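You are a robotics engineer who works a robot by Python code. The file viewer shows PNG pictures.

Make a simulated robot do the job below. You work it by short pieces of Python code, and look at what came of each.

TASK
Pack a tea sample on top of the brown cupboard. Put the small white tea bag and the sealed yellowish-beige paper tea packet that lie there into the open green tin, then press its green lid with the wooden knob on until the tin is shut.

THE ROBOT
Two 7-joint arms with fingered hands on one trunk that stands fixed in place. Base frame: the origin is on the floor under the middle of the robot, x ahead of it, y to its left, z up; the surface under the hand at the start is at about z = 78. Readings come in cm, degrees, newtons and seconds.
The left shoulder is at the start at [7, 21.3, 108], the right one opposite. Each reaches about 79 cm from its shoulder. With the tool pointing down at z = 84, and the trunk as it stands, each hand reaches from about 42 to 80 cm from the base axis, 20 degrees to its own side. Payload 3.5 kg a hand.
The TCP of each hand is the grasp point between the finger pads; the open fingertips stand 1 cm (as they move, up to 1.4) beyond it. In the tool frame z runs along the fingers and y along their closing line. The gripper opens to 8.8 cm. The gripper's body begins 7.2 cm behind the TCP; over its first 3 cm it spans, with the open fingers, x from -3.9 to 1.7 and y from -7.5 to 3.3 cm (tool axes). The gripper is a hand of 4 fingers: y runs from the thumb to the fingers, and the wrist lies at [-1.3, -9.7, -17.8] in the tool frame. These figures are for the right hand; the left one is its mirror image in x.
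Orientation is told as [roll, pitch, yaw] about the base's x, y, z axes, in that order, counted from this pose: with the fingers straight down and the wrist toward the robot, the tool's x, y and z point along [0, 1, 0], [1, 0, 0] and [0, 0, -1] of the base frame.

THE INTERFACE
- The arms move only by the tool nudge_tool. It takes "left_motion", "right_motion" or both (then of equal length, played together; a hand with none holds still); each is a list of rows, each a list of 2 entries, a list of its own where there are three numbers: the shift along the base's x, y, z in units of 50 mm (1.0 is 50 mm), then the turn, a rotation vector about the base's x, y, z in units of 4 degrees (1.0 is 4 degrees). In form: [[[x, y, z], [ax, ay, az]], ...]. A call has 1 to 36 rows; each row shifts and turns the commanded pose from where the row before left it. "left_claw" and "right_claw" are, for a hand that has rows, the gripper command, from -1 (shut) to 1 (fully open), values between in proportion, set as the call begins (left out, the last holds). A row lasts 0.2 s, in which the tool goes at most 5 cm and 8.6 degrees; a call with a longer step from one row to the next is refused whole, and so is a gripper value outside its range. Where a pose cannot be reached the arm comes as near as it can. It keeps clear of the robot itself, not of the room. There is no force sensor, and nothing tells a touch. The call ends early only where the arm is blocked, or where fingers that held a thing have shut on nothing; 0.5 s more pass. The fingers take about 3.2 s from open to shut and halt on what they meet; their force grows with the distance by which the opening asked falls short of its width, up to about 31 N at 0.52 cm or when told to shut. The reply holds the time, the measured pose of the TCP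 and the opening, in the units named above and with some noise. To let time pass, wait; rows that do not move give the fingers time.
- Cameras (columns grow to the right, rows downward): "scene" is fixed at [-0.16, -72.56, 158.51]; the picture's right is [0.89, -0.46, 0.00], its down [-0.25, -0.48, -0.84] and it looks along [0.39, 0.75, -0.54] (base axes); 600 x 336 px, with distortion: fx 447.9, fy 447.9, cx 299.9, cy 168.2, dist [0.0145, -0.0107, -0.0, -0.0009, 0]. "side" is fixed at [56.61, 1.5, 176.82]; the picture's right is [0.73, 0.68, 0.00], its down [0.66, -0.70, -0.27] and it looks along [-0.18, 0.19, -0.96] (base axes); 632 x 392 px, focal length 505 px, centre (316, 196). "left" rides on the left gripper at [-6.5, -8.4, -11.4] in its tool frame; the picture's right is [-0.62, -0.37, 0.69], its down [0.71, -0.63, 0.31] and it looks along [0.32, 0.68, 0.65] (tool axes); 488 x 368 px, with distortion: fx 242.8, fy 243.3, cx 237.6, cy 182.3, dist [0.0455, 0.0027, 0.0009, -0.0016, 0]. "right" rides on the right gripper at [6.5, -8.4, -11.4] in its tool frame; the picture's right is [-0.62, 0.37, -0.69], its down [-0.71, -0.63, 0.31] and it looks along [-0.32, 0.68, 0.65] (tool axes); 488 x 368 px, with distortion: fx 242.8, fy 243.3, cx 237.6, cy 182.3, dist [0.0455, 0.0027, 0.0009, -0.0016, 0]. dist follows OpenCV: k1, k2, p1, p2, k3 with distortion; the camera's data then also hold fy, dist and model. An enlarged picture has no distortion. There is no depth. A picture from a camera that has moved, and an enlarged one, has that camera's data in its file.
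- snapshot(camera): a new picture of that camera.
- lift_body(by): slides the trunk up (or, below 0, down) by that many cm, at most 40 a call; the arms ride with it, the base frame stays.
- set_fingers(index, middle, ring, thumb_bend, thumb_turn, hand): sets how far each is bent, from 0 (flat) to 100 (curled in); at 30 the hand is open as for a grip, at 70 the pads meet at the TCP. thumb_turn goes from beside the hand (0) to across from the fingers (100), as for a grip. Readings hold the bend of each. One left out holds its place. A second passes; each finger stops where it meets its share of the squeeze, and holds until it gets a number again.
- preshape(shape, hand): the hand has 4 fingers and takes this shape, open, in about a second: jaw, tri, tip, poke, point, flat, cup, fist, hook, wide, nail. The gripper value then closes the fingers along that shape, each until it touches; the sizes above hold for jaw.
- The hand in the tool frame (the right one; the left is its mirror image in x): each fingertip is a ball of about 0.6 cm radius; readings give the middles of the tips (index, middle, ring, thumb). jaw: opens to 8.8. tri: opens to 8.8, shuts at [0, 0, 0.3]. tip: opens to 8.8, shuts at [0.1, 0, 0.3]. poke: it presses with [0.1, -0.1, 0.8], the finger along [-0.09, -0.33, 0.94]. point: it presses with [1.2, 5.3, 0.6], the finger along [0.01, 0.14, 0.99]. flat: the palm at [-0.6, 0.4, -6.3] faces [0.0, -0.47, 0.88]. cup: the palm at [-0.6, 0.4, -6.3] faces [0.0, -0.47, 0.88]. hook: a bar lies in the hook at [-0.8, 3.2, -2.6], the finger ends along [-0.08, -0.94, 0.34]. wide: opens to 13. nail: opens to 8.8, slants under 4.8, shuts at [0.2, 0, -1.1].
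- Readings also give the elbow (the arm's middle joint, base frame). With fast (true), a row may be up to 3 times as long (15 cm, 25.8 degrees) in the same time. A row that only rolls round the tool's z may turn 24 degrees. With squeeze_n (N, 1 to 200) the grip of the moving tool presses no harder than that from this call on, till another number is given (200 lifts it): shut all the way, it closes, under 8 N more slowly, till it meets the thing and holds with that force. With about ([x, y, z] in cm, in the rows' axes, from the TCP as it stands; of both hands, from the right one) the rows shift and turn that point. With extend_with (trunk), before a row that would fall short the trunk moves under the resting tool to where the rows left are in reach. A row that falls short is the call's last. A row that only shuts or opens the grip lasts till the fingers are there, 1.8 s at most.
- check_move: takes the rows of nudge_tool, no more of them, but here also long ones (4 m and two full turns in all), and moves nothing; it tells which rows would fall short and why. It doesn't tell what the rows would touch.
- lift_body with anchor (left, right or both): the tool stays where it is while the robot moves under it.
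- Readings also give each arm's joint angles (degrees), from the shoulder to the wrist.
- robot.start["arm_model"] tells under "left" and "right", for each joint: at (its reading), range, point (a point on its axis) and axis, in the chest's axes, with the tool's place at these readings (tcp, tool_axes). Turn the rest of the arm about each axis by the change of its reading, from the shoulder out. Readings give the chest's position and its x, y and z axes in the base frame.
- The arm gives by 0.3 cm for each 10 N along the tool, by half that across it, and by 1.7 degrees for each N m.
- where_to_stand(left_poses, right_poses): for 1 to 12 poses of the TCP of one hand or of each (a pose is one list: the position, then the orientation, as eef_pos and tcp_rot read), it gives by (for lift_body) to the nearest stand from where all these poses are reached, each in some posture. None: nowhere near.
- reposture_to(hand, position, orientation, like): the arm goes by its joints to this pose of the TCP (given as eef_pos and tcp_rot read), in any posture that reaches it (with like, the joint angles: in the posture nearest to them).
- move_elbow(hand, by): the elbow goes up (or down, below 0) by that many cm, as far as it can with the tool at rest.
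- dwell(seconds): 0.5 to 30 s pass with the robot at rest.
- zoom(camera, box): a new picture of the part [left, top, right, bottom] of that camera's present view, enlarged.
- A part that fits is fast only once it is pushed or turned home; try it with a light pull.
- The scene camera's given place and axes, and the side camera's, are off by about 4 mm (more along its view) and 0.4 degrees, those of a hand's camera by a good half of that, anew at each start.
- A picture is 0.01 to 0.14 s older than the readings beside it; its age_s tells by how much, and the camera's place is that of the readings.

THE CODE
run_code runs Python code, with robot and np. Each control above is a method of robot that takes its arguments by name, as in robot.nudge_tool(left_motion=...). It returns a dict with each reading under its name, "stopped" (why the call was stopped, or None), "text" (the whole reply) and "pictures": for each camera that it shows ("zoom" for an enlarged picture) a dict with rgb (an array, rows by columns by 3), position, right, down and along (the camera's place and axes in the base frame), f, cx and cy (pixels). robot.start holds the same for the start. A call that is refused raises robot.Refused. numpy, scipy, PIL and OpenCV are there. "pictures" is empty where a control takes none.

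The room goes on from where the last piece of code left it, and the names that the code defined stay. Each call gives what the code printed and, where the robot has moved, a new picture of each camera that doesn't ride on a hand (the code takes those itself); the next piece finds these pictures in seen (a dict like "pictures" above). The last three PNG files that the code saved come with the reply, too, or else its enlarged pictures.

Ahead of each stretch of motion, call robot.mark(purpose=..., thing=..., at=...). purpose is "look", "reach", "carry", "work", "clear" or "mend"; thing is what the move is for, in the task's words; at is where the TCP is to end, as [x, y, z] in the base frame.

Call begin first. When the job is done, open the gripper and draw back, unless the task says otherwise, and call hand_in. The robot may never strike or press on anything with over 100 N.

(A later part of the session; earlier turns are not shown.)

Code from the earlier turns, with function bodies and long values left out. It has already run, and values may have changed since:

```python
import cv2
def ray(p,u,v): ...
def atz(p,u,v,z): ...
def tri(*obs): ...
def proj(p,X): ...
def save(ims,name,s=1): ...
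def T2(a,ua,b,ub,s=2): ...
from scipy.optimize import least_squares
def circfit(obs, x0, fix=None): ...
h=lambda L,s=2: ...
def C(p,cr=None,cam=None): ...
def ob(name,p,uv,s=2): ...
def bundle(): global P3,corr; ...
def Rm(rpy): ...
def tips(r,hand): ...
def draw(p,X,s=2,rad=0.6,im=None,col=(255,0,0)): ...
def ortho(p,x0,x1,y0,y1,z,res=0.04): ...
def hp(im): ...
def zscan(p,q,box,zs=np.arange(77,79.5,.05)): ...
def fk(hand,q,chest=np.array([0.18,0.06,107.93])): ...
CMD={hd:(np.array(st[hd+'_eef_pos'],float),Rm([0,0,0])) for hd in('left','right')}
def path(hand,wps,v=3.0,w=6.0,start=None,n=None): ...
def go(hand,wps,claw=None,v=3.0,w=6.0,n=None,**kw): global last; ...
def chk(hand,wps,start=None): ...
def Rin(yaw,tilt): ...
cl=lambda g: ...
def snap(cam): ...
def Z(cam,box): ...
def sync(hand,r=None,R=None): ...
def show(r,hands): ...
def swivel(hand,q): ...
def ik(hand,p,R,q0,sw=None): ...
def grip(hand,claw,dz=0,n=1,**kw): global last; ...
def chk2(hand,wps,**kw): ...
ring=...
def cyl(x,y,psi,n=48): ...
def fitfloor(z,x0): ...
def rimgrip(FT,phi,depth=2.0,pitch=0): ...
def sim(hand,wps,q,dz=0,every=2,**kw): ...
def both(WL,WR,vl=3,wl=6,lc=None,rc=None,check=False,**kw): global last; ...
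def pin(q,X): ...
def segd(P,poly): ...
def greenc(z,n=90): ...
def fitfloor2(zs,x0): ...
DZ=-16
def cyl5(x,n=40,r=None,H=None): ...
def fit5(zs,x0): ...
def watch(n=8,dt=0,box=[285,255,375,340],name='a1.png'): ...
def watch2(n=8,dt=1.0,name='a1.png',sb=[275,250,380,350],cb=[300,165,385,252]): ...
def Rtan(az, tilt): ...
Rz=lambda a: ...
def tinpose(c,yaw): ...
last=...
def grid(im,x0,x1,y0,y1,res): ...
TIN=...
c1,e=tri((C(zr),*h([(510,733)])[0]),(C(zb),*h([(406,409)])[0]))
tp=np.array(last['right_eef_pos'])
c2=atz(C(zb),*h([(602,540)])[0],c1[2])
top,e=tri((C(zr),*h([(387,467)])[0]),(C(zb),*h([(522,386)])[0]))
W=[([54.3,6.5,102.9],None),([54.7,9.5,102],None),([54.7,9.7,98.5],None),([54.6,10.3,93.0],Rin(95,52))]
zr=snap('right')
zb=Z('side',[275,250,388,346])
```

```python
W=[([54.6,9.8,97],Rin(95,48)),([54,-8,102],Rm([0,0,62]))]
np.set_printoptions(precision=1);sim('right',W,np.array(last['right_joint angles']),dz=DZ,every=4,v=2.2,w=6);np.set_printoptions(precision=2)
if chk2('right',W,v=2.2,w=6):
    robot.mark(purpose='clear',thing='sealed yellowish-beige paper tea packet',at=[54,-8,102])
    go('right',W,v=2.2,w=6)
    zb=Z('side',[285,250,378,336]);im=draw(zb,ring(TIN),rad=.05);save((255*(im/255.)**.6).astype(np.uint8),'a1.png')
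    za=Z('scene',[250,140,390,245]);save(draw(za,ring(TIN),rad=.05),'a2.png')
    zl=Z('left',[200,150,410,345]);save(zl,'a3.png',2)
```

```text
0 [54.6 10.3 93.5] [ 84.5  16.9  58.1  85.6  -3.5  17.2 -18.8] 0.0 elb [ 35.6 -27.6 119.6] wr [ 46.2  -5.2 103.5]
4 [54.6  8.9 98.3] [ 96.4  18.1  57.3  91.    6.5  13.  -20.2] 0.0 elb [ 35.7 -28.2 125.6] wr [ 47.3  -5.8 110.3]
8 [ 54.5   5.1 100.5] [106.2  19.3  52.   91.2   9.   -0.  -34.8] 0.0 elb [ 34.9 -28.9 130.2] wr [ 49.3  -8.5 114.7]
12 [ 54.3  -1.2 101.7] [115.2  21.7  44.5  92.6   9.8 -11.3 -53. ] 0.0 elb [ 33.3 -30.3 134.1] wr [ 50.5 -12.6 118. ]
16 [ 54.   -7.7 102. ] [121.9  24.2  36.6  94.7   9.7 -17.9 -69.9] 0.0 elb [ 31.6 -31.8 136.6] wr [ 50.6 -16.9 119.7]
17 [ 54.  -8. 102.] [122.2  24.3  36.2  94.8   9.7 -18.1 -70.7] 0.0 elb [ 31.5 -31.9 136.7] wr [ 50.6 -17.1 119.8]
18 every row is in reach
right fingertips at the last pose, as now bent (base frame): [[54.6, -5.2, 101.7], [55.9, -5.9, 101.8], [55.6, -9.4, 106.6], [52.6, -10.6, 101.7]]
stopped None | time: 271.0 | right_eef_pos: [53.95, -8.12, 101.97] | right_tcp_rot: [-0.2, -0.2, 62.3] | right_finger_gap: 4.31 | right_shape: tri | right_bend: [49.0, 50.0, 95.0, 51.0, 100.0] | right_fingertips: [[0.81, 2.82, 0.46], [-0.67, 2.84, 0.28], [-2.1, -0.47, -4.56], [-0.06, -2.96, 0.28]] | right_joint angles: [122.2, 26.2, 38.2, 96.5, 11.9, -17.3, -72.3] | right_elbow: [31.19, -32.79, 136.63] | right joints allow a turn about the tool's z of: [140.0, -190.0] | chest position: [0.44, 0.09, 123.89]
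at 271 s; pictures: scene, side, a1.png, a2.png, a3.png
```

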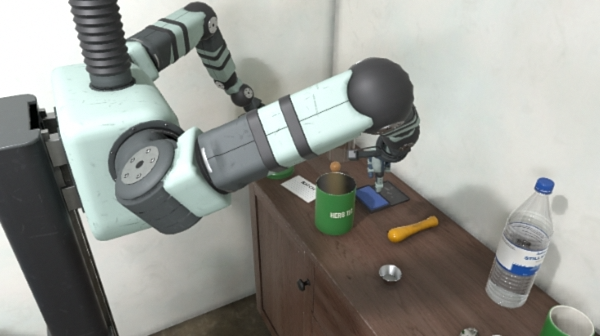

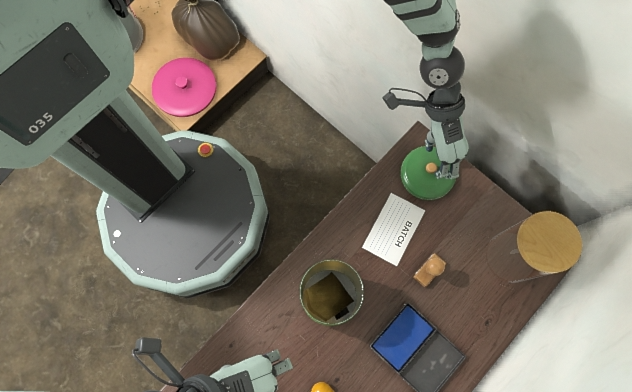

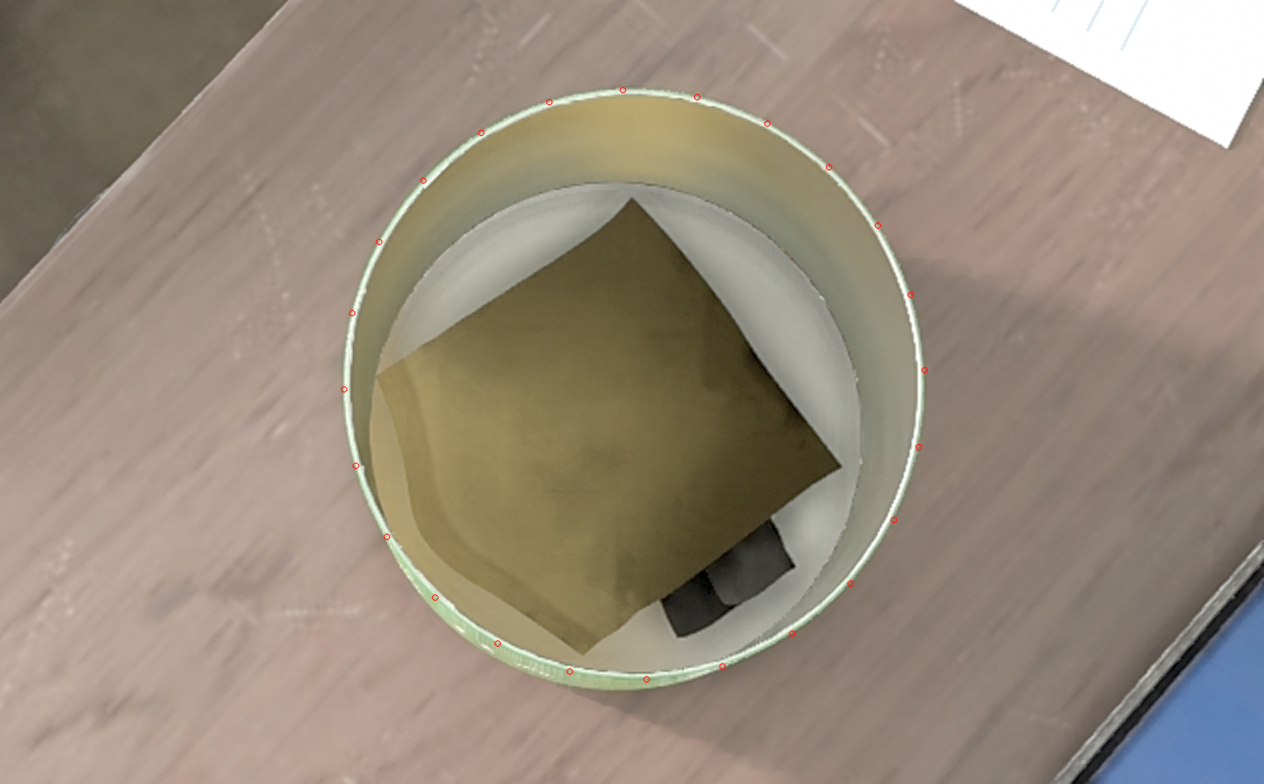

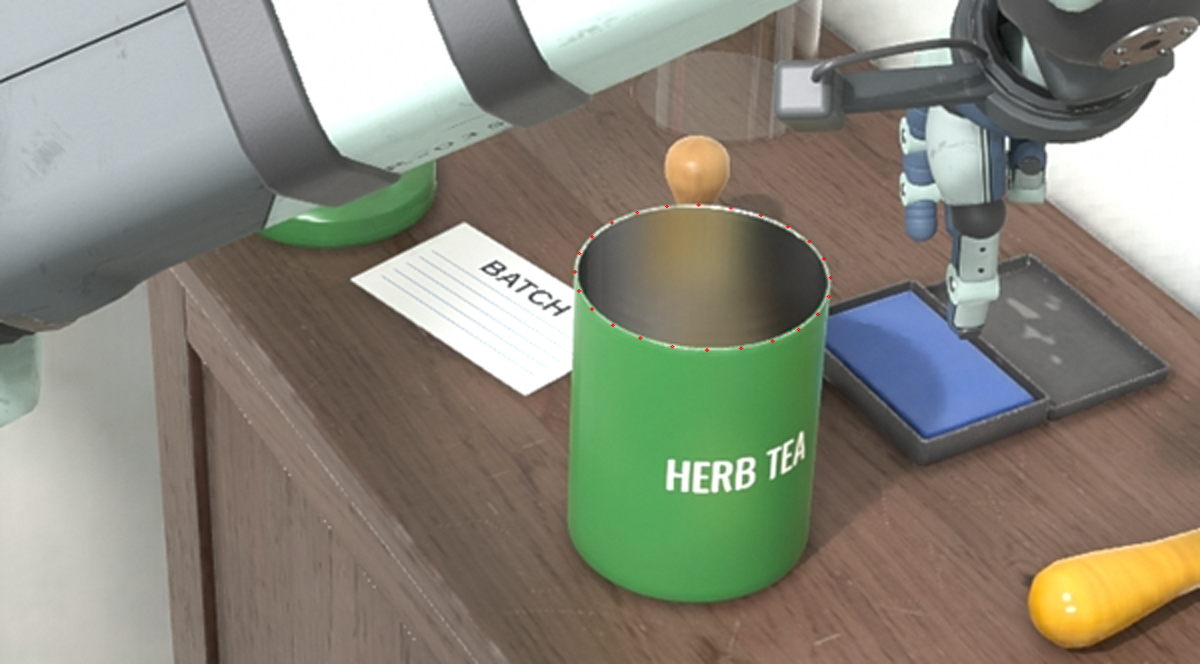

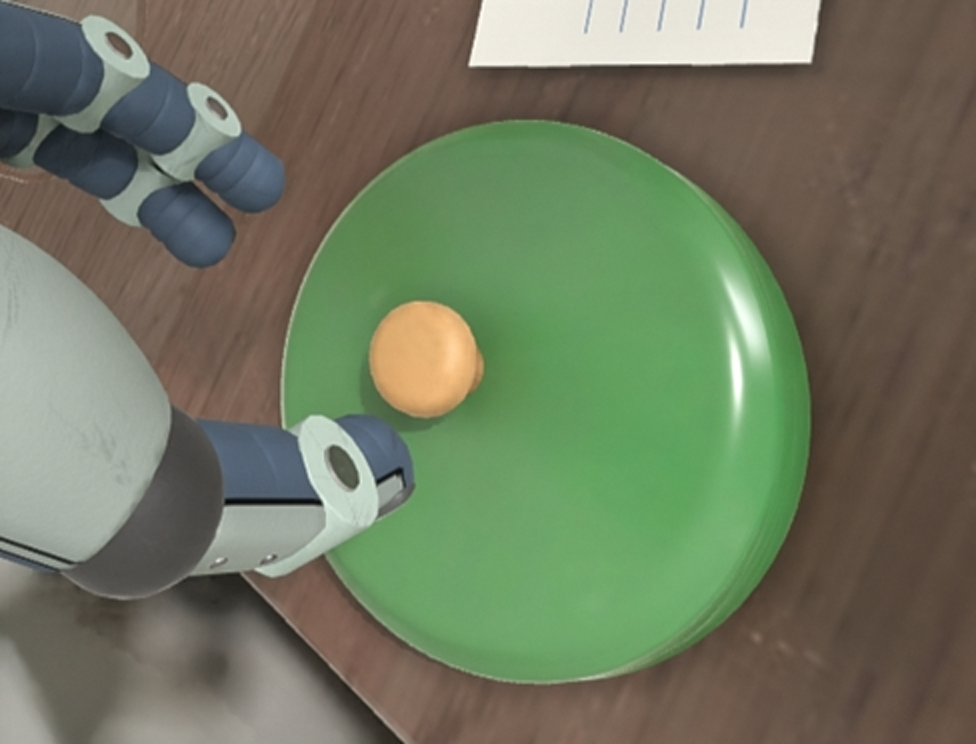

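```python
k=atz(C(zl),*h([(424,359)])[0],82.03);print(k,P3['knob'],CMD['left'][0],last['left_eef_pos'])
CMD['left']=(CMD['left'][0]+0.7*(np.array(last['left_eef_pos'])-CMD['left'][0]),CMD['left'][1])
kk=(k+P3['knob'])/2;pt=np.array([kk[0],kk[1],81.75])
robot.mark(purpose='reach',thing='green lid with the wooden knob',at=pt.tolist())
go('left',[(pt,None)],v=1.2)
zl=Z('left',[180,130,400,335]);save(draw(zl,tips(last,'left')),'a1.png')
grip('left',-1,n=6,squeeze_n=20)
zl0=Z('left',[180,130,400,335]);save(draw(zl0,tips(last,'left')),'a2.png');g0=last
zb0=Z('side',[385,138,470,208]);save(zb0,'a3.png',2)
```

```text
[51.83 40.03 82.03] [51.86 39.99 82.03] [51.85 40.   86.5 ] [51.72, 39.97, 86.36]
stopped None | time: 273.3 | left_eef_pos: [51.85, 40.12, 81.78] | left_tcp_rot: [-0.1, -0.1, -25.0] | left_finger_gap: 3.76 | left_shape: tri | left_bend: [52.0, 52.0, 95.0, 54.0, 100.0] | left_fingertips: [[-0.69, 2.55, 0.3], [0.71, 2.61, 0.29], [2.15, -0.6, -4.7], [-0.02, -2.56, 0.35]] | left_joint angles: [98.1, 34.7, -11.1, 73.3, -37.9, -1.0, -51.2] | left_elbow: [31.06, 38.58, 124.39] | left joints allow a turn about the tool's z of: [50.0, -140.0] | chest position: [0.43, 0.09, 123.89]
stopped None | time: 275.9 | left_eef_pos: [51.96, 39.89, 81.73] | left_tcp_rot: [-0.1, -0.1, -25.0] | left_finger_gap: 1.13 | left_shape: tri | left_bend: [65.0, 65.0, 100.0, 66.0, 100.0] | left_fingertips: [[-0.71, 1.12, 0.33], [0.65, 1.26, 0.34], [2.1, -0.58, -5.47], [-0.08, -0.93, 0.18]] | left_joint angles: [98.0, 34.7, -11.0, 73.1, -37.9, -1.1, -51.1] | left_elbow: [31.05, 38.56, 124.27] | left joints allow a turn about the tool's z of: [50.0, -140.0] | chest position: [0.44, 0.09, 123.89]
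at 276 s; pictures: scene, side, a1.png, a2.png, a3.png
```

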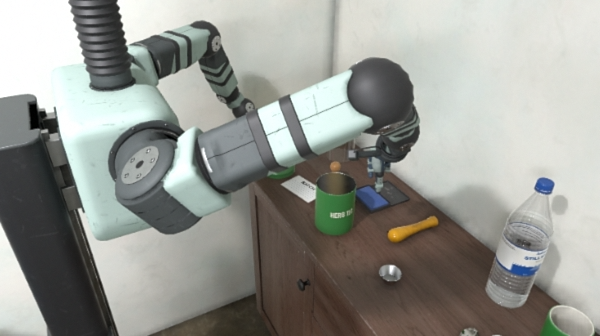

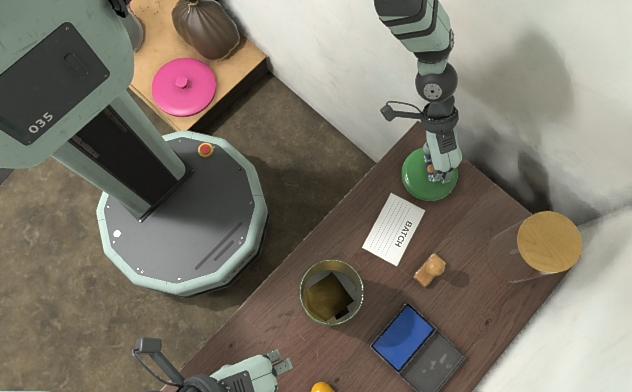

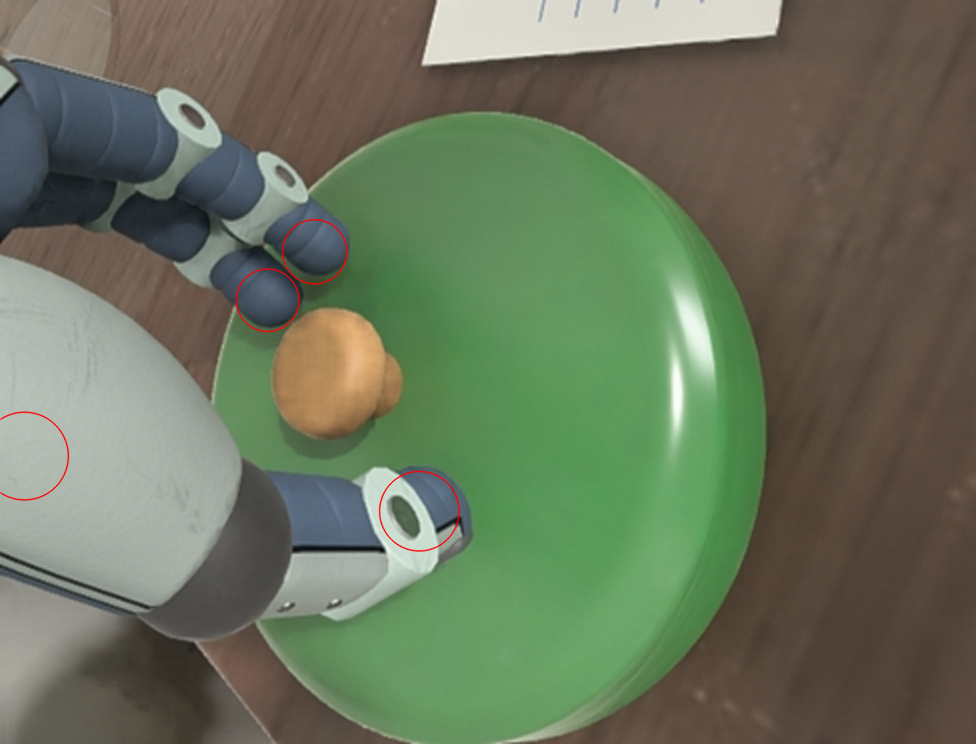

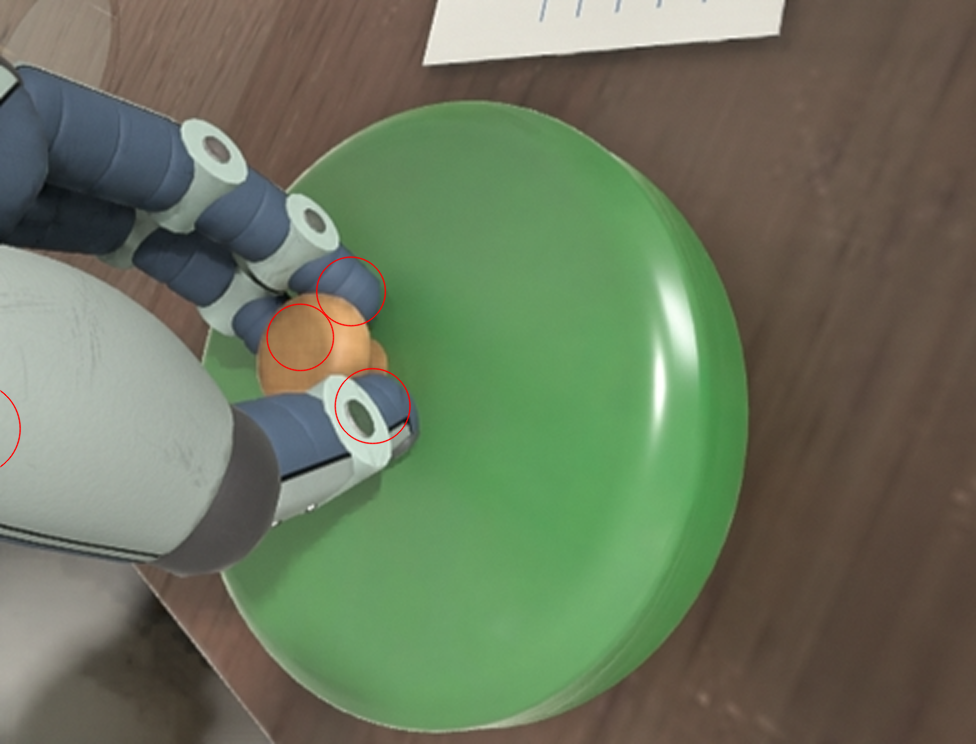

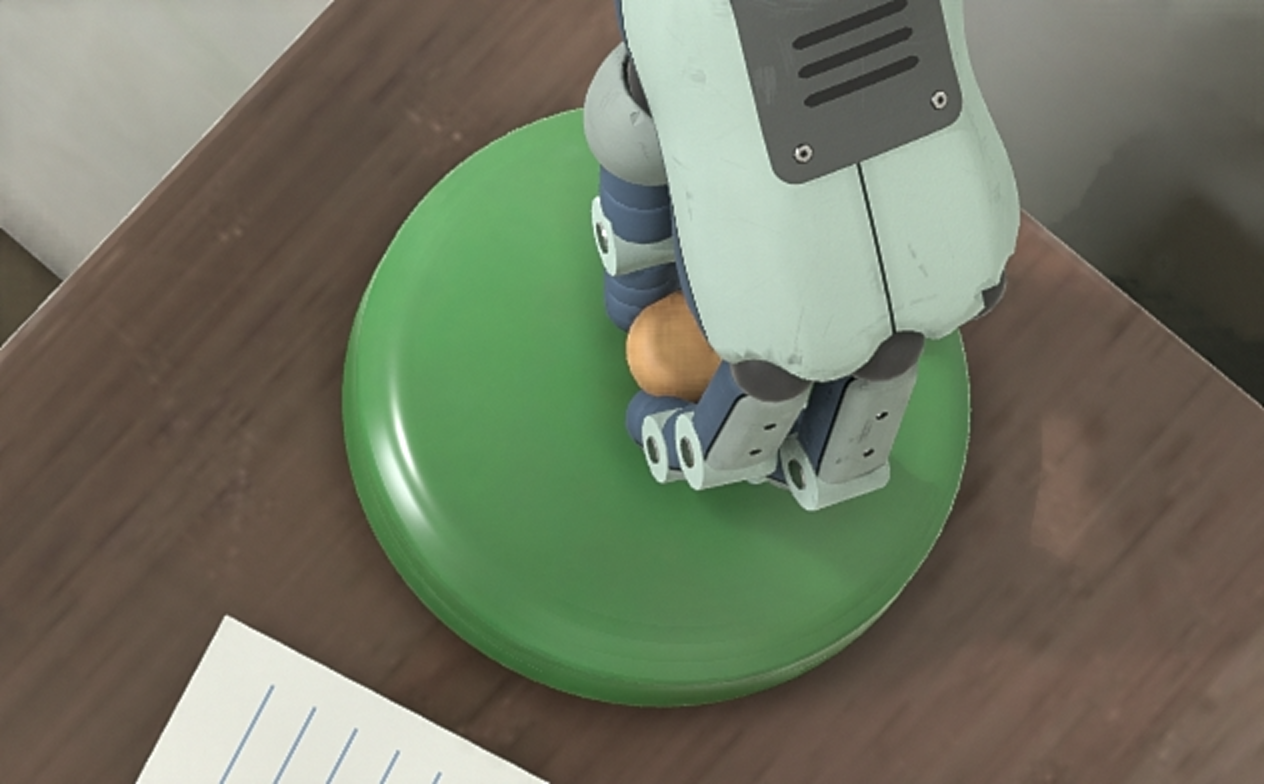

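```python
TIN=circfit([(C(zb),h([(343,380),(628,88),(924,385),(745,658),(425,180),(840,178)]))],[54,8,91.58,5.3],fix={2:91.58})[0];zb_t=zb;za_t=za
W=[([51.9,39.8,85],None),([52.6,30,95.5],None),([53.5,16,98],None),([53.85,8.6,97.6],None),([53.85,8.14,96.3],None)]
if chk2('left',W,v=2.4):
    robot.mark(purpose='carry',thing='green lid with the wooden knob',at=[53.85,8.14,95.2])
    go('left',W,v=2.4)
    zb=Z('side',[285,250,378,336]);save(draw(zb,ring(TIN),rad=.05),'a1.png')
    za=Z('scene',[300,150,372,205]);save(za,'a2.png',2)
    zl=Z('left',[180,130,400,335]);zr=Z('right',[0,60,200,260]);save([zl,zr],'a3.png',1.6)
```

```text
20 every row is in reach
left fingertips at the last pose, as now bent (base frame): [[54.7, 6.9, 96.0], [55.3, 8.2, 96.0], [54.4, 10.2, 101.8], [53.1, 8.4, 96.1]]
stopped None | time: 280.8 | left_eef_pos: [53.91, 8.03, 96.33] | left_tcp_rot: [0.0, -0.1, -25.0] | left_finger_gap: 1.13 | left_shape: tri | left_bend: [66.0, 65.0, 100.0, 66.0, 100.0] | left_fingertips: [[-0.7, 1.1, 0.27], [0.65, 1.26, 0.34], [2.12, -0.39, -5.54], [0.03, -0.89, 0.15]] | left_joint angles: [129.0, -6.3, 7.8, 105.6, -7.6, 12.9, -15.1] | left_elbow: [31.68, 17.53, 140.05] | left joints allow a turn about the tool's z of: [230.0, -40.0] | chest position: [0.43, -0.06, 123.98]
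at 281 s; pictures: scene, side, a1.png, a2.png, a3.png
```

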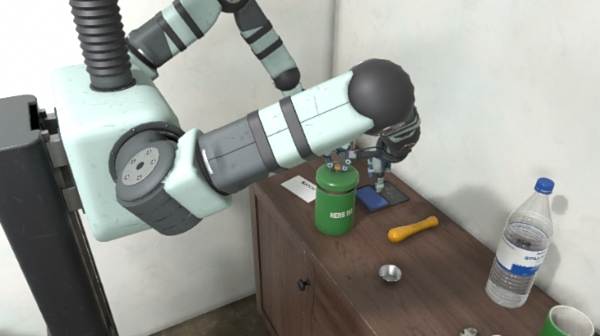

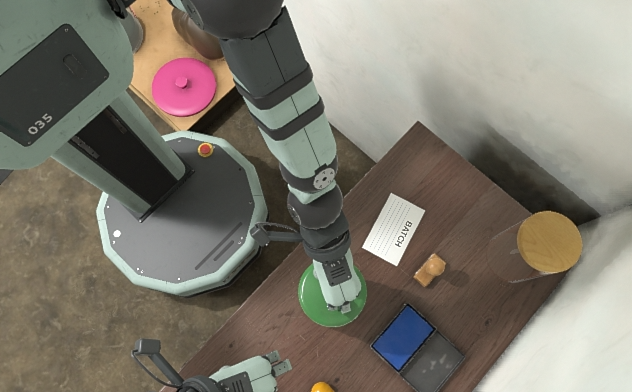

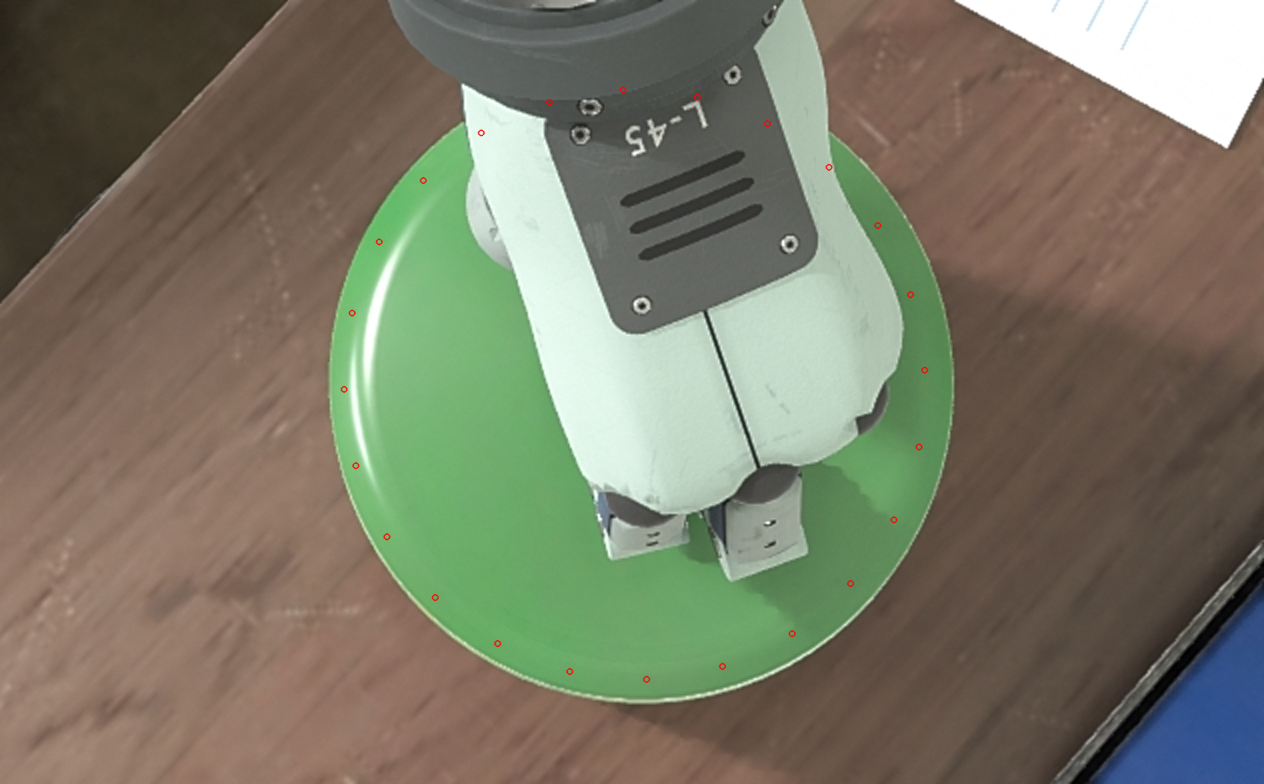

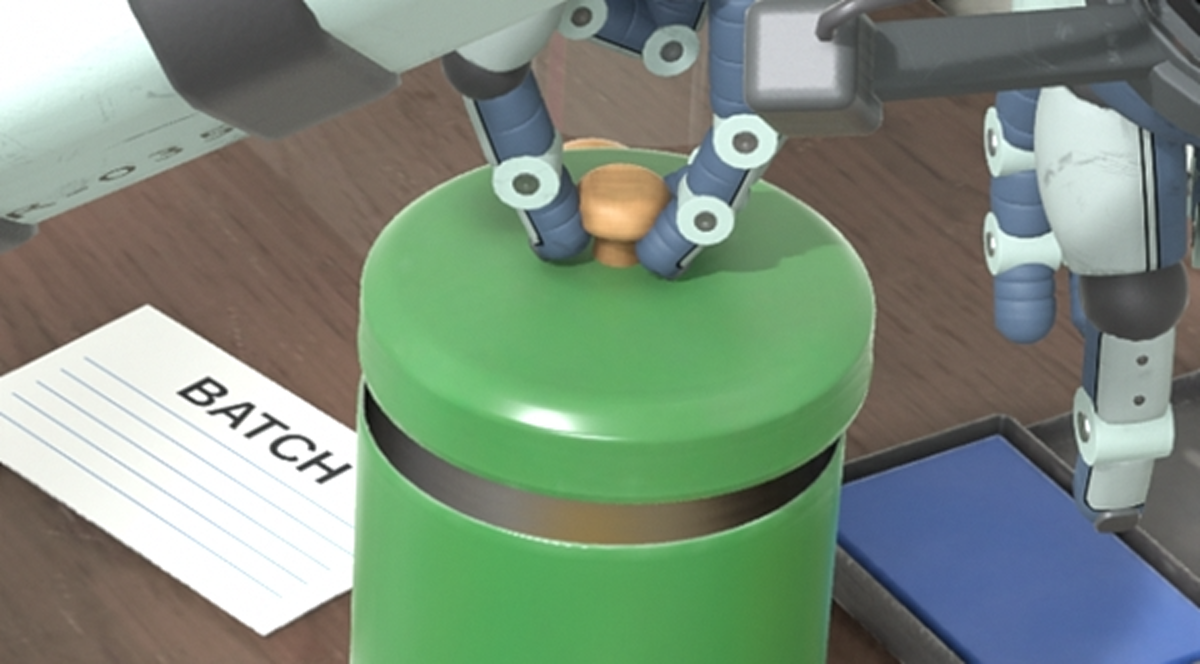

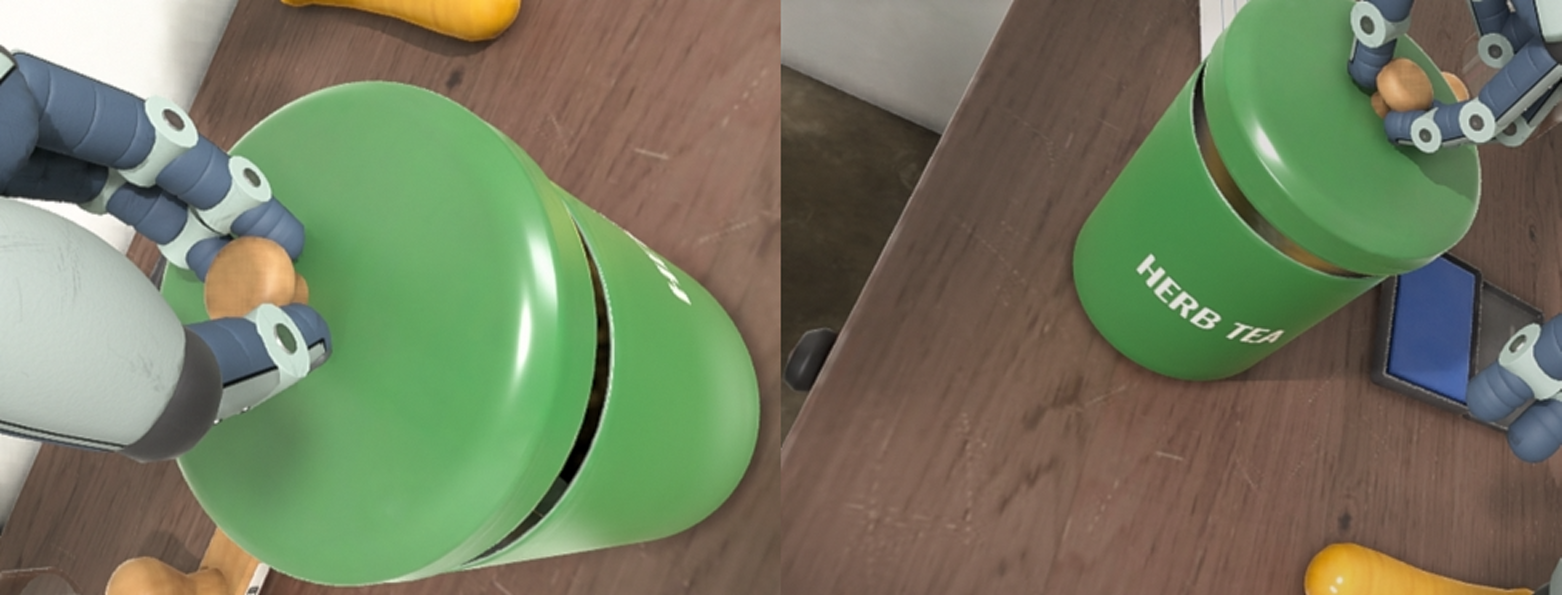

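```python
def edgecirc(z,c0,zz,dr=0.6):
    q=C(z);im=z['rgb'].astype(np.float32);g=im[...,1]-im[...,0];P=[]
    for a in np.arange(0,360,3.):
        rs=np.arange(c0[2]-dr,c0[2]+dr,.01);X=np.c_[c0[0]+rs*np.cos(np.radians(a)),c0[1]+rs*np.sin(np.radians(a)),np.full(len(rs),zz)]
        uv=pin(q,X).astype(np.float32);v=cv2.remap(g,uv[None,:,0],uv[None,:,1],cv2.INTER_LINEAR)[0]
        if v[-10:].mean()>-8: continue
        i=np.where(v>3)[0]
        if len(i): P.append(X[i[-1],:2])
    P=np.array(P);s=least_squares(lambda c:np.linalg.norm(P-c[:2],axis=1)-c[2],c0,loss='cauchy',f_scale=.015);return s.x,len(P),np.median(abs(s.fun))
np.set_printoptions(precision=3)
ct=edgecirc(zb_t,[54.05,8.14,5.3],91.58);cL=edgecirc(zb,[54.2,8.1,5.5],93.4);print(ct,cL)
print('on table',edgecirc(zb0,[52.1,40,5.5],78.8),g0['left_eef_pos'])
# silhouettes before/after in the hand camera
def gm(z): im=z['rgb'].astype(int);return ((im[...,1]-im[...,0]>12)).astype(np.uint8)*255
save(np.stack([cv2.cvtColor(zl0['rgb'],cv2.COLOR_RGB2GRAY)]+[cv2.cvtColor(zl['rgb'],cv2.COLOR_RGB2GRAY)]*2,-1),'a1.png',2)
print('knob',tri((C(za),*h([(624,203)])[0]),(C(zr),*h([(1404-781,85)],1.6)[0]),(C(zl),*h([(251,281)],1.6)[0])))
cc=cL[0];save(draw(za,ring([cc[0],cc[1],92.7,cc[2]],48),rad=.04,im=draw(za,ring(TIN,48),rad=.04,col=(0,0,255))),'a2.png')
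```

```text
(array([54.031,  8.13 ,  5.311]), 120, np.float64(0.007730797211876084)) (array([54.175,  8.086,  5.593]), 97, np.float64(0.005464082111460655))
on table (array([52.168, 39.853,  5.542]), 93, np.float64(0.013726934067355145)) [51.96, 39.89, 81.73]
knob (array([54.011,  7.776, 96.994]), [0.08, 0.08, 0.02])
at 281 s; pictures: a1.png, a2.png
```

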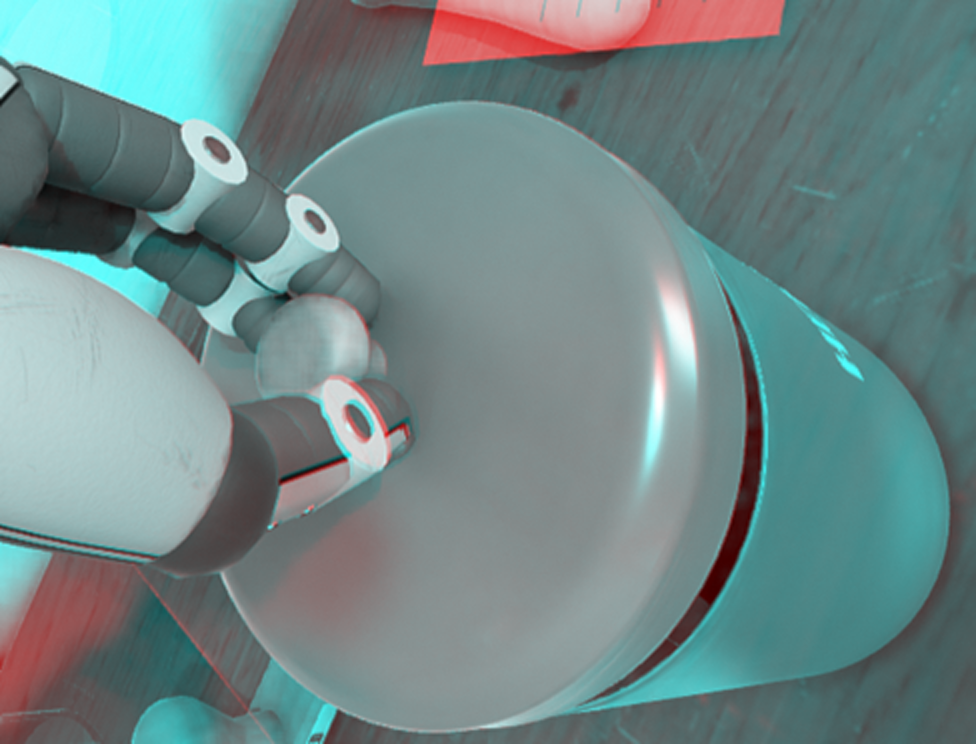

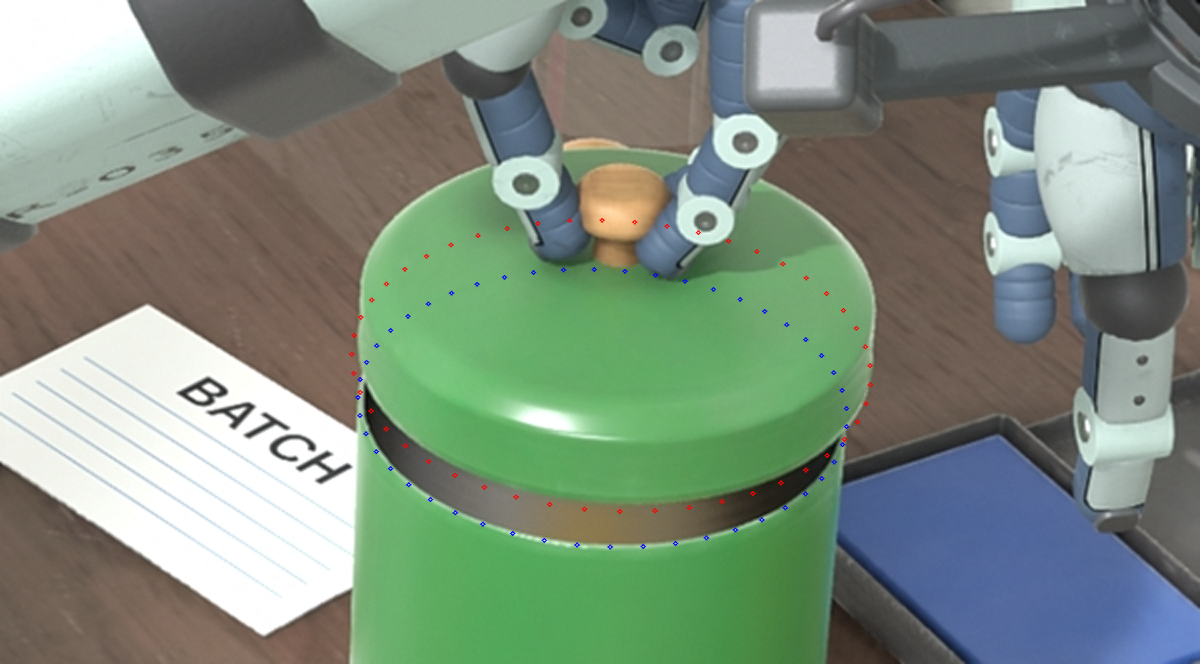

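```python
p=CMD['left'][0]+[-0.16,0.06,0]
robot.mark(purpose='carry',thing='green lid with the wooden knob',at=[p[0],p[1],95.1])
go('left',[([p[0],p[1],95.7],None),([p[0],p[1],95.1],None)],v=0.5)
zb=Z('side',[285,250,378,336]);print(edgecirc(zb,[54.1,8.1,5.55],92.3))
za=Z('scene',[300,155,372,210]);save(za,'a2.png',2)
zl=Z('left',[180,130,400,335]);zr=Z('right',[0,60,200,260]);save([zl,zr],'a3.png',1.6)
```

```text
stopped None | time: 281.9 | left_eef_pos: [53.79, 8.17, 95.25] | left_tcp_rot: [0.0, -0.1, -25.0] | left_finger_gap: 1.13 | left_shape: tri | left_bend: [66.0, 65.0, 100.0, 66.0, 100.0] | left_fingertips: [[-0.7, 1.1, 0.27], [0.65, 1.26, 0.34], [2.12, -0.39, -5.54], [0.03, -0.89, 0.15]] | left_joint angles: [127.0, -6.3, 7.5, 105.2, -7.7, 14.3, -15.6] | left_elbow: [32.17, 17.66, 139.44] | left joints allow a turn about the tool's z of: [230.0, -50.0] | chest position: [0.42, -0.06, 123.98]
(array([54.046,  8.202,  5.587]), 98, np.float64(0.0073902519308073344))
at 282 s; pictures: scene, side, a2.png, a3.png
```

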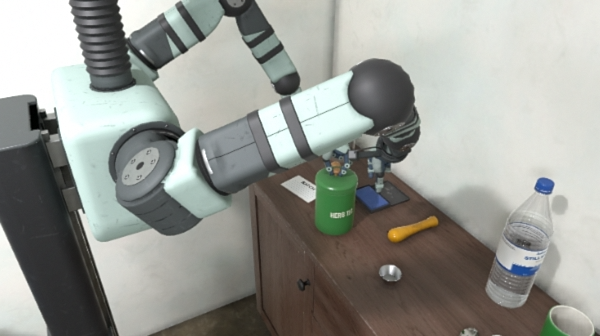

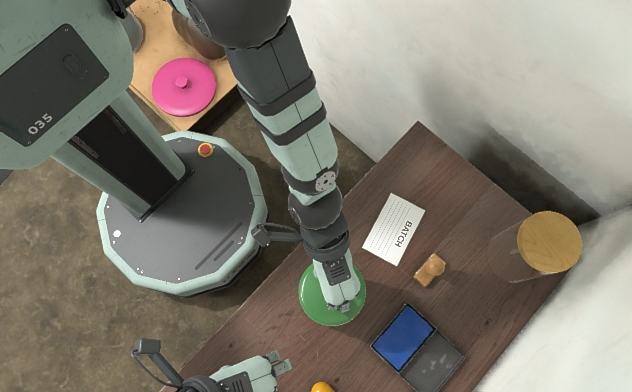

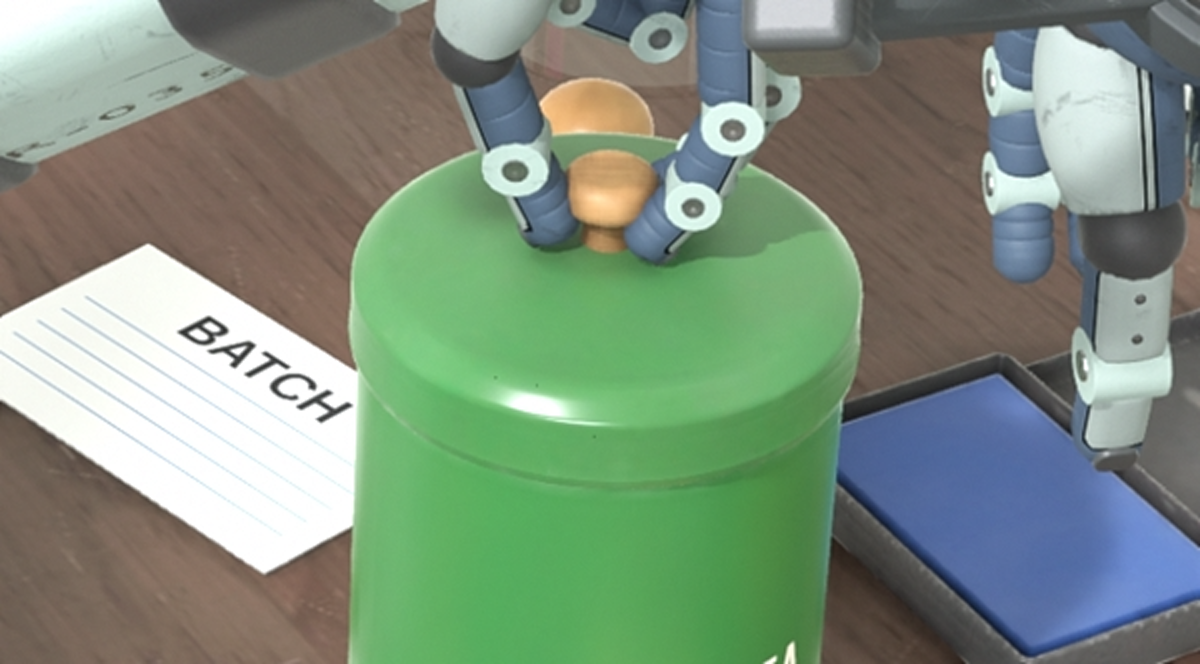

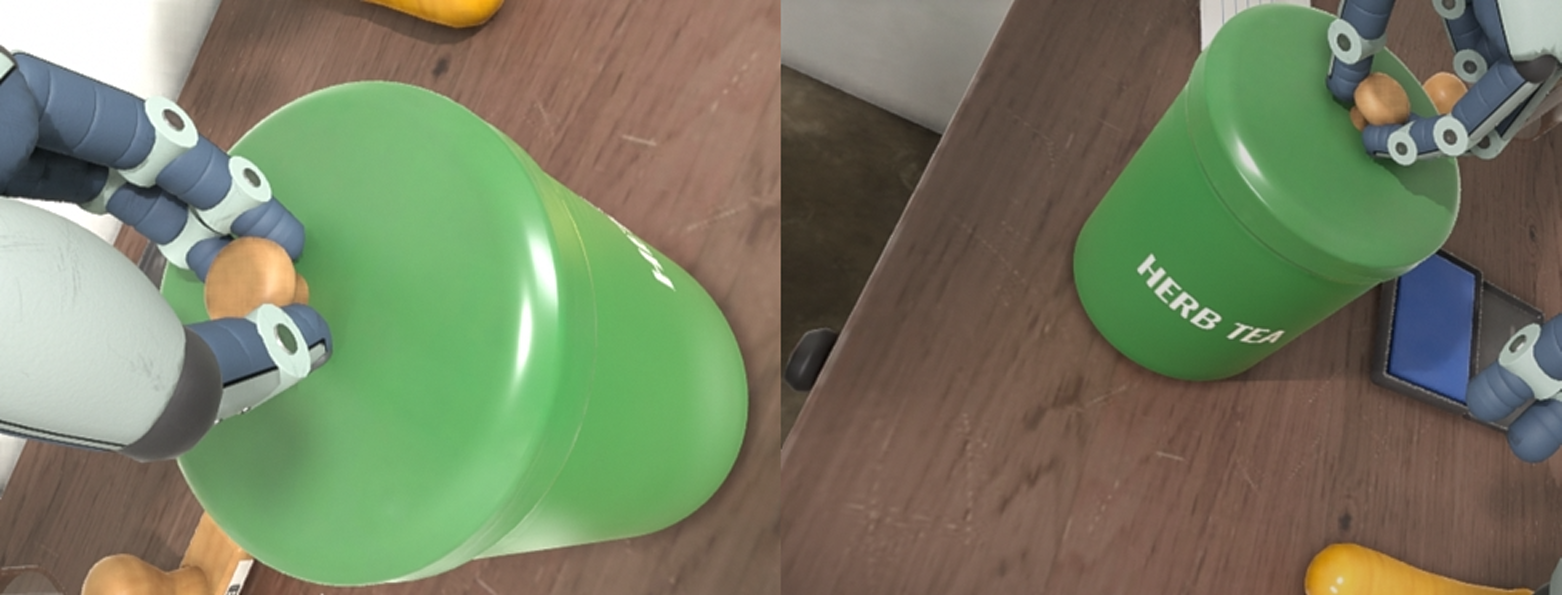

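```python
p=CMD['left'][0]+[-0.02,-0.05,0]
robot.mark(purpose='work',thing='green lid with the wooden knob',at=[p[0],p[1],93.8])
go('left',[([p[0],p[1],94.95],None),([p[0],p[1],93.5],None)],v=0.3)
zb=Z('side',[285,250,378,336]);print(edgecirc(zb,[54.1,8.1,5.55],last['left_eef_pos'][2]-2.95))
za=Z('scene',[300,155,372,210]);save(draw(za,ring(TIN,48),rad=.03,col=(0,0,255)),'a2.png')
zl=Z('left',[180,130,400,335]);zr=Z('right',[0,60,200,260]);save([zl,zr],'a3.png',1.6)
```

```text
stopped None | time: 283.9 | left_eef_pos: [53.81, 8.15, 93.81] | left_tcp_rot: [-0.1, -0.1, -25.0] | left_finger_gap: 1.12 | left_shape: tri | left_bend: [66.0, 65.0, 100.0, 66.0, 100.0] | left_fingertips: [[-0.7, 1.1, 0.27], [0.65, 1.26, 0.34], [2.12, -0.39, -5.54], [0.03, -0.89, 0.15]] | left_joint angles: [124.5, -6.5, 7.2, 104.0, -7.8, 15.7, -15.9] | left_elbow: [32.7, 17.46, 137.87] | left joints allow a turn about the tool's z of: [140.0, -60.0] | chest position: [0.38, -0.07, 123.81]
(array([54.019,  8.146,  5.588]), 98, np.float64(0.0062590520810088535))
at 284 s; pictures: scene, side, a2.png, a3.png
```

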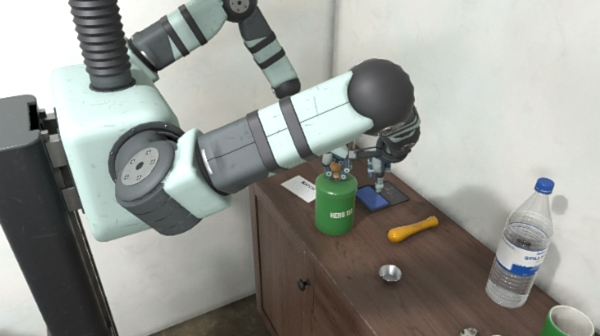

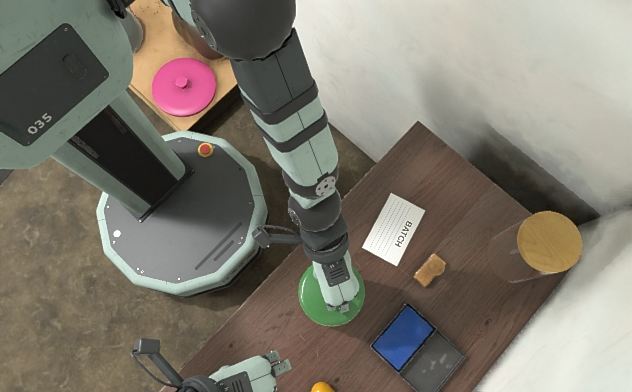

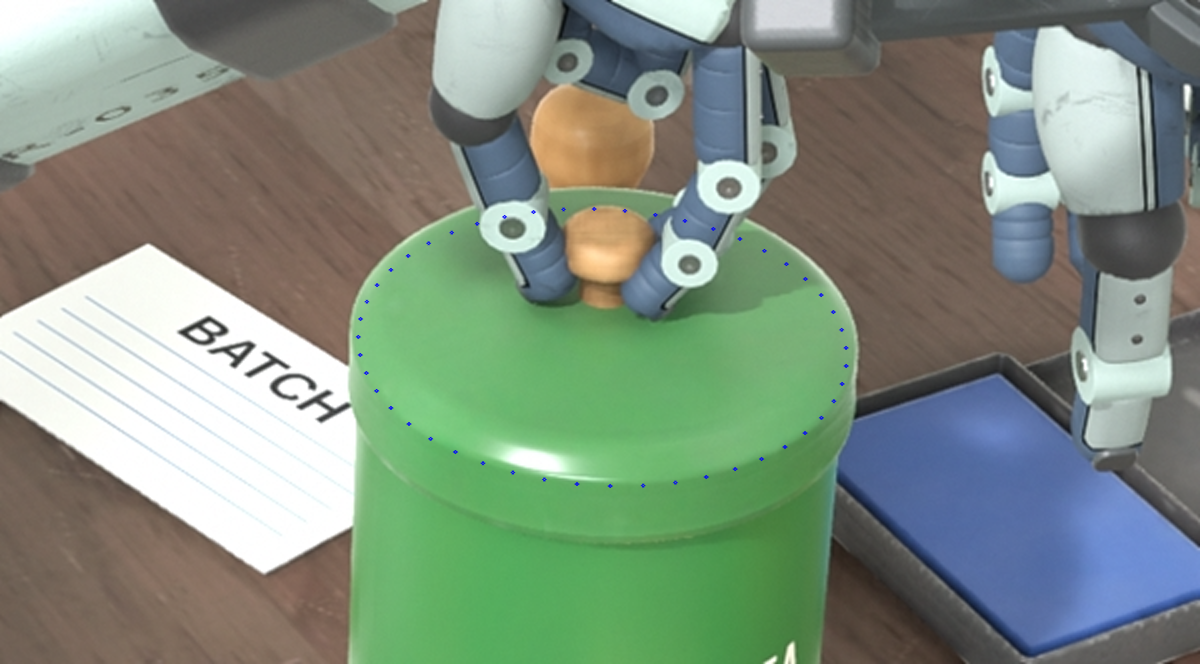

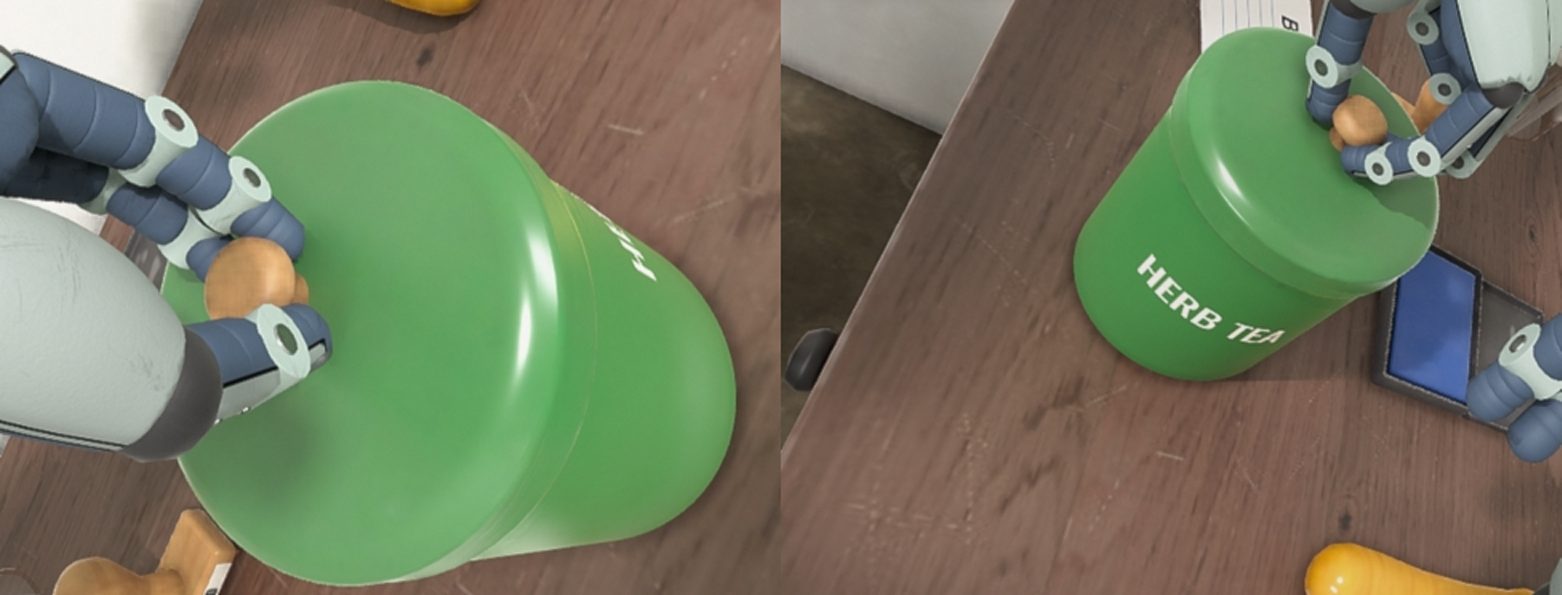

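```python
za1=za
go('left',[([p[0],p[1],92.7],None)],v=0.25)
za=Z('scene',[300,155,372,210]);save(draw(za,ring(TIN,48),rad=.03,col=(0,0,255)),'a2.png')
zl=Z('left',[180,130,400,335]);zr=Z('right',[0,60,200,260]);save([zl,zr],'a3.png',1.6)
```

```text
stopped None | time: 285.4 | left_eef_pos: [53.85, 8.18, 93.76] | left_tcp_rot: [0.0, -0.2, -25.0] | left_finger_gap: 1.12 | left_shape: tri | left_bend: [66.0, 65.0, 100.0, 66.0, 100.0] | left_fingertips: [[-0.7, 1.1, 0.27], [0.65, 1.26, 0.34], [2.12, -0.39, -5.54], [0.03, -0.89, 0.15]] | left_joint angles: [123.8, -6.5, 7.1, 103.0, -7.8, 15.2, -16.0] | left_elbow: [33.0, 17.68, 137.62] | left joints allow a turn about the tool's z of: [130.0, -60.0] | chest position: [-0.02, 0.0, 123.91]
at 285 s; pictures: scene, side, a2.png, a3.png
```

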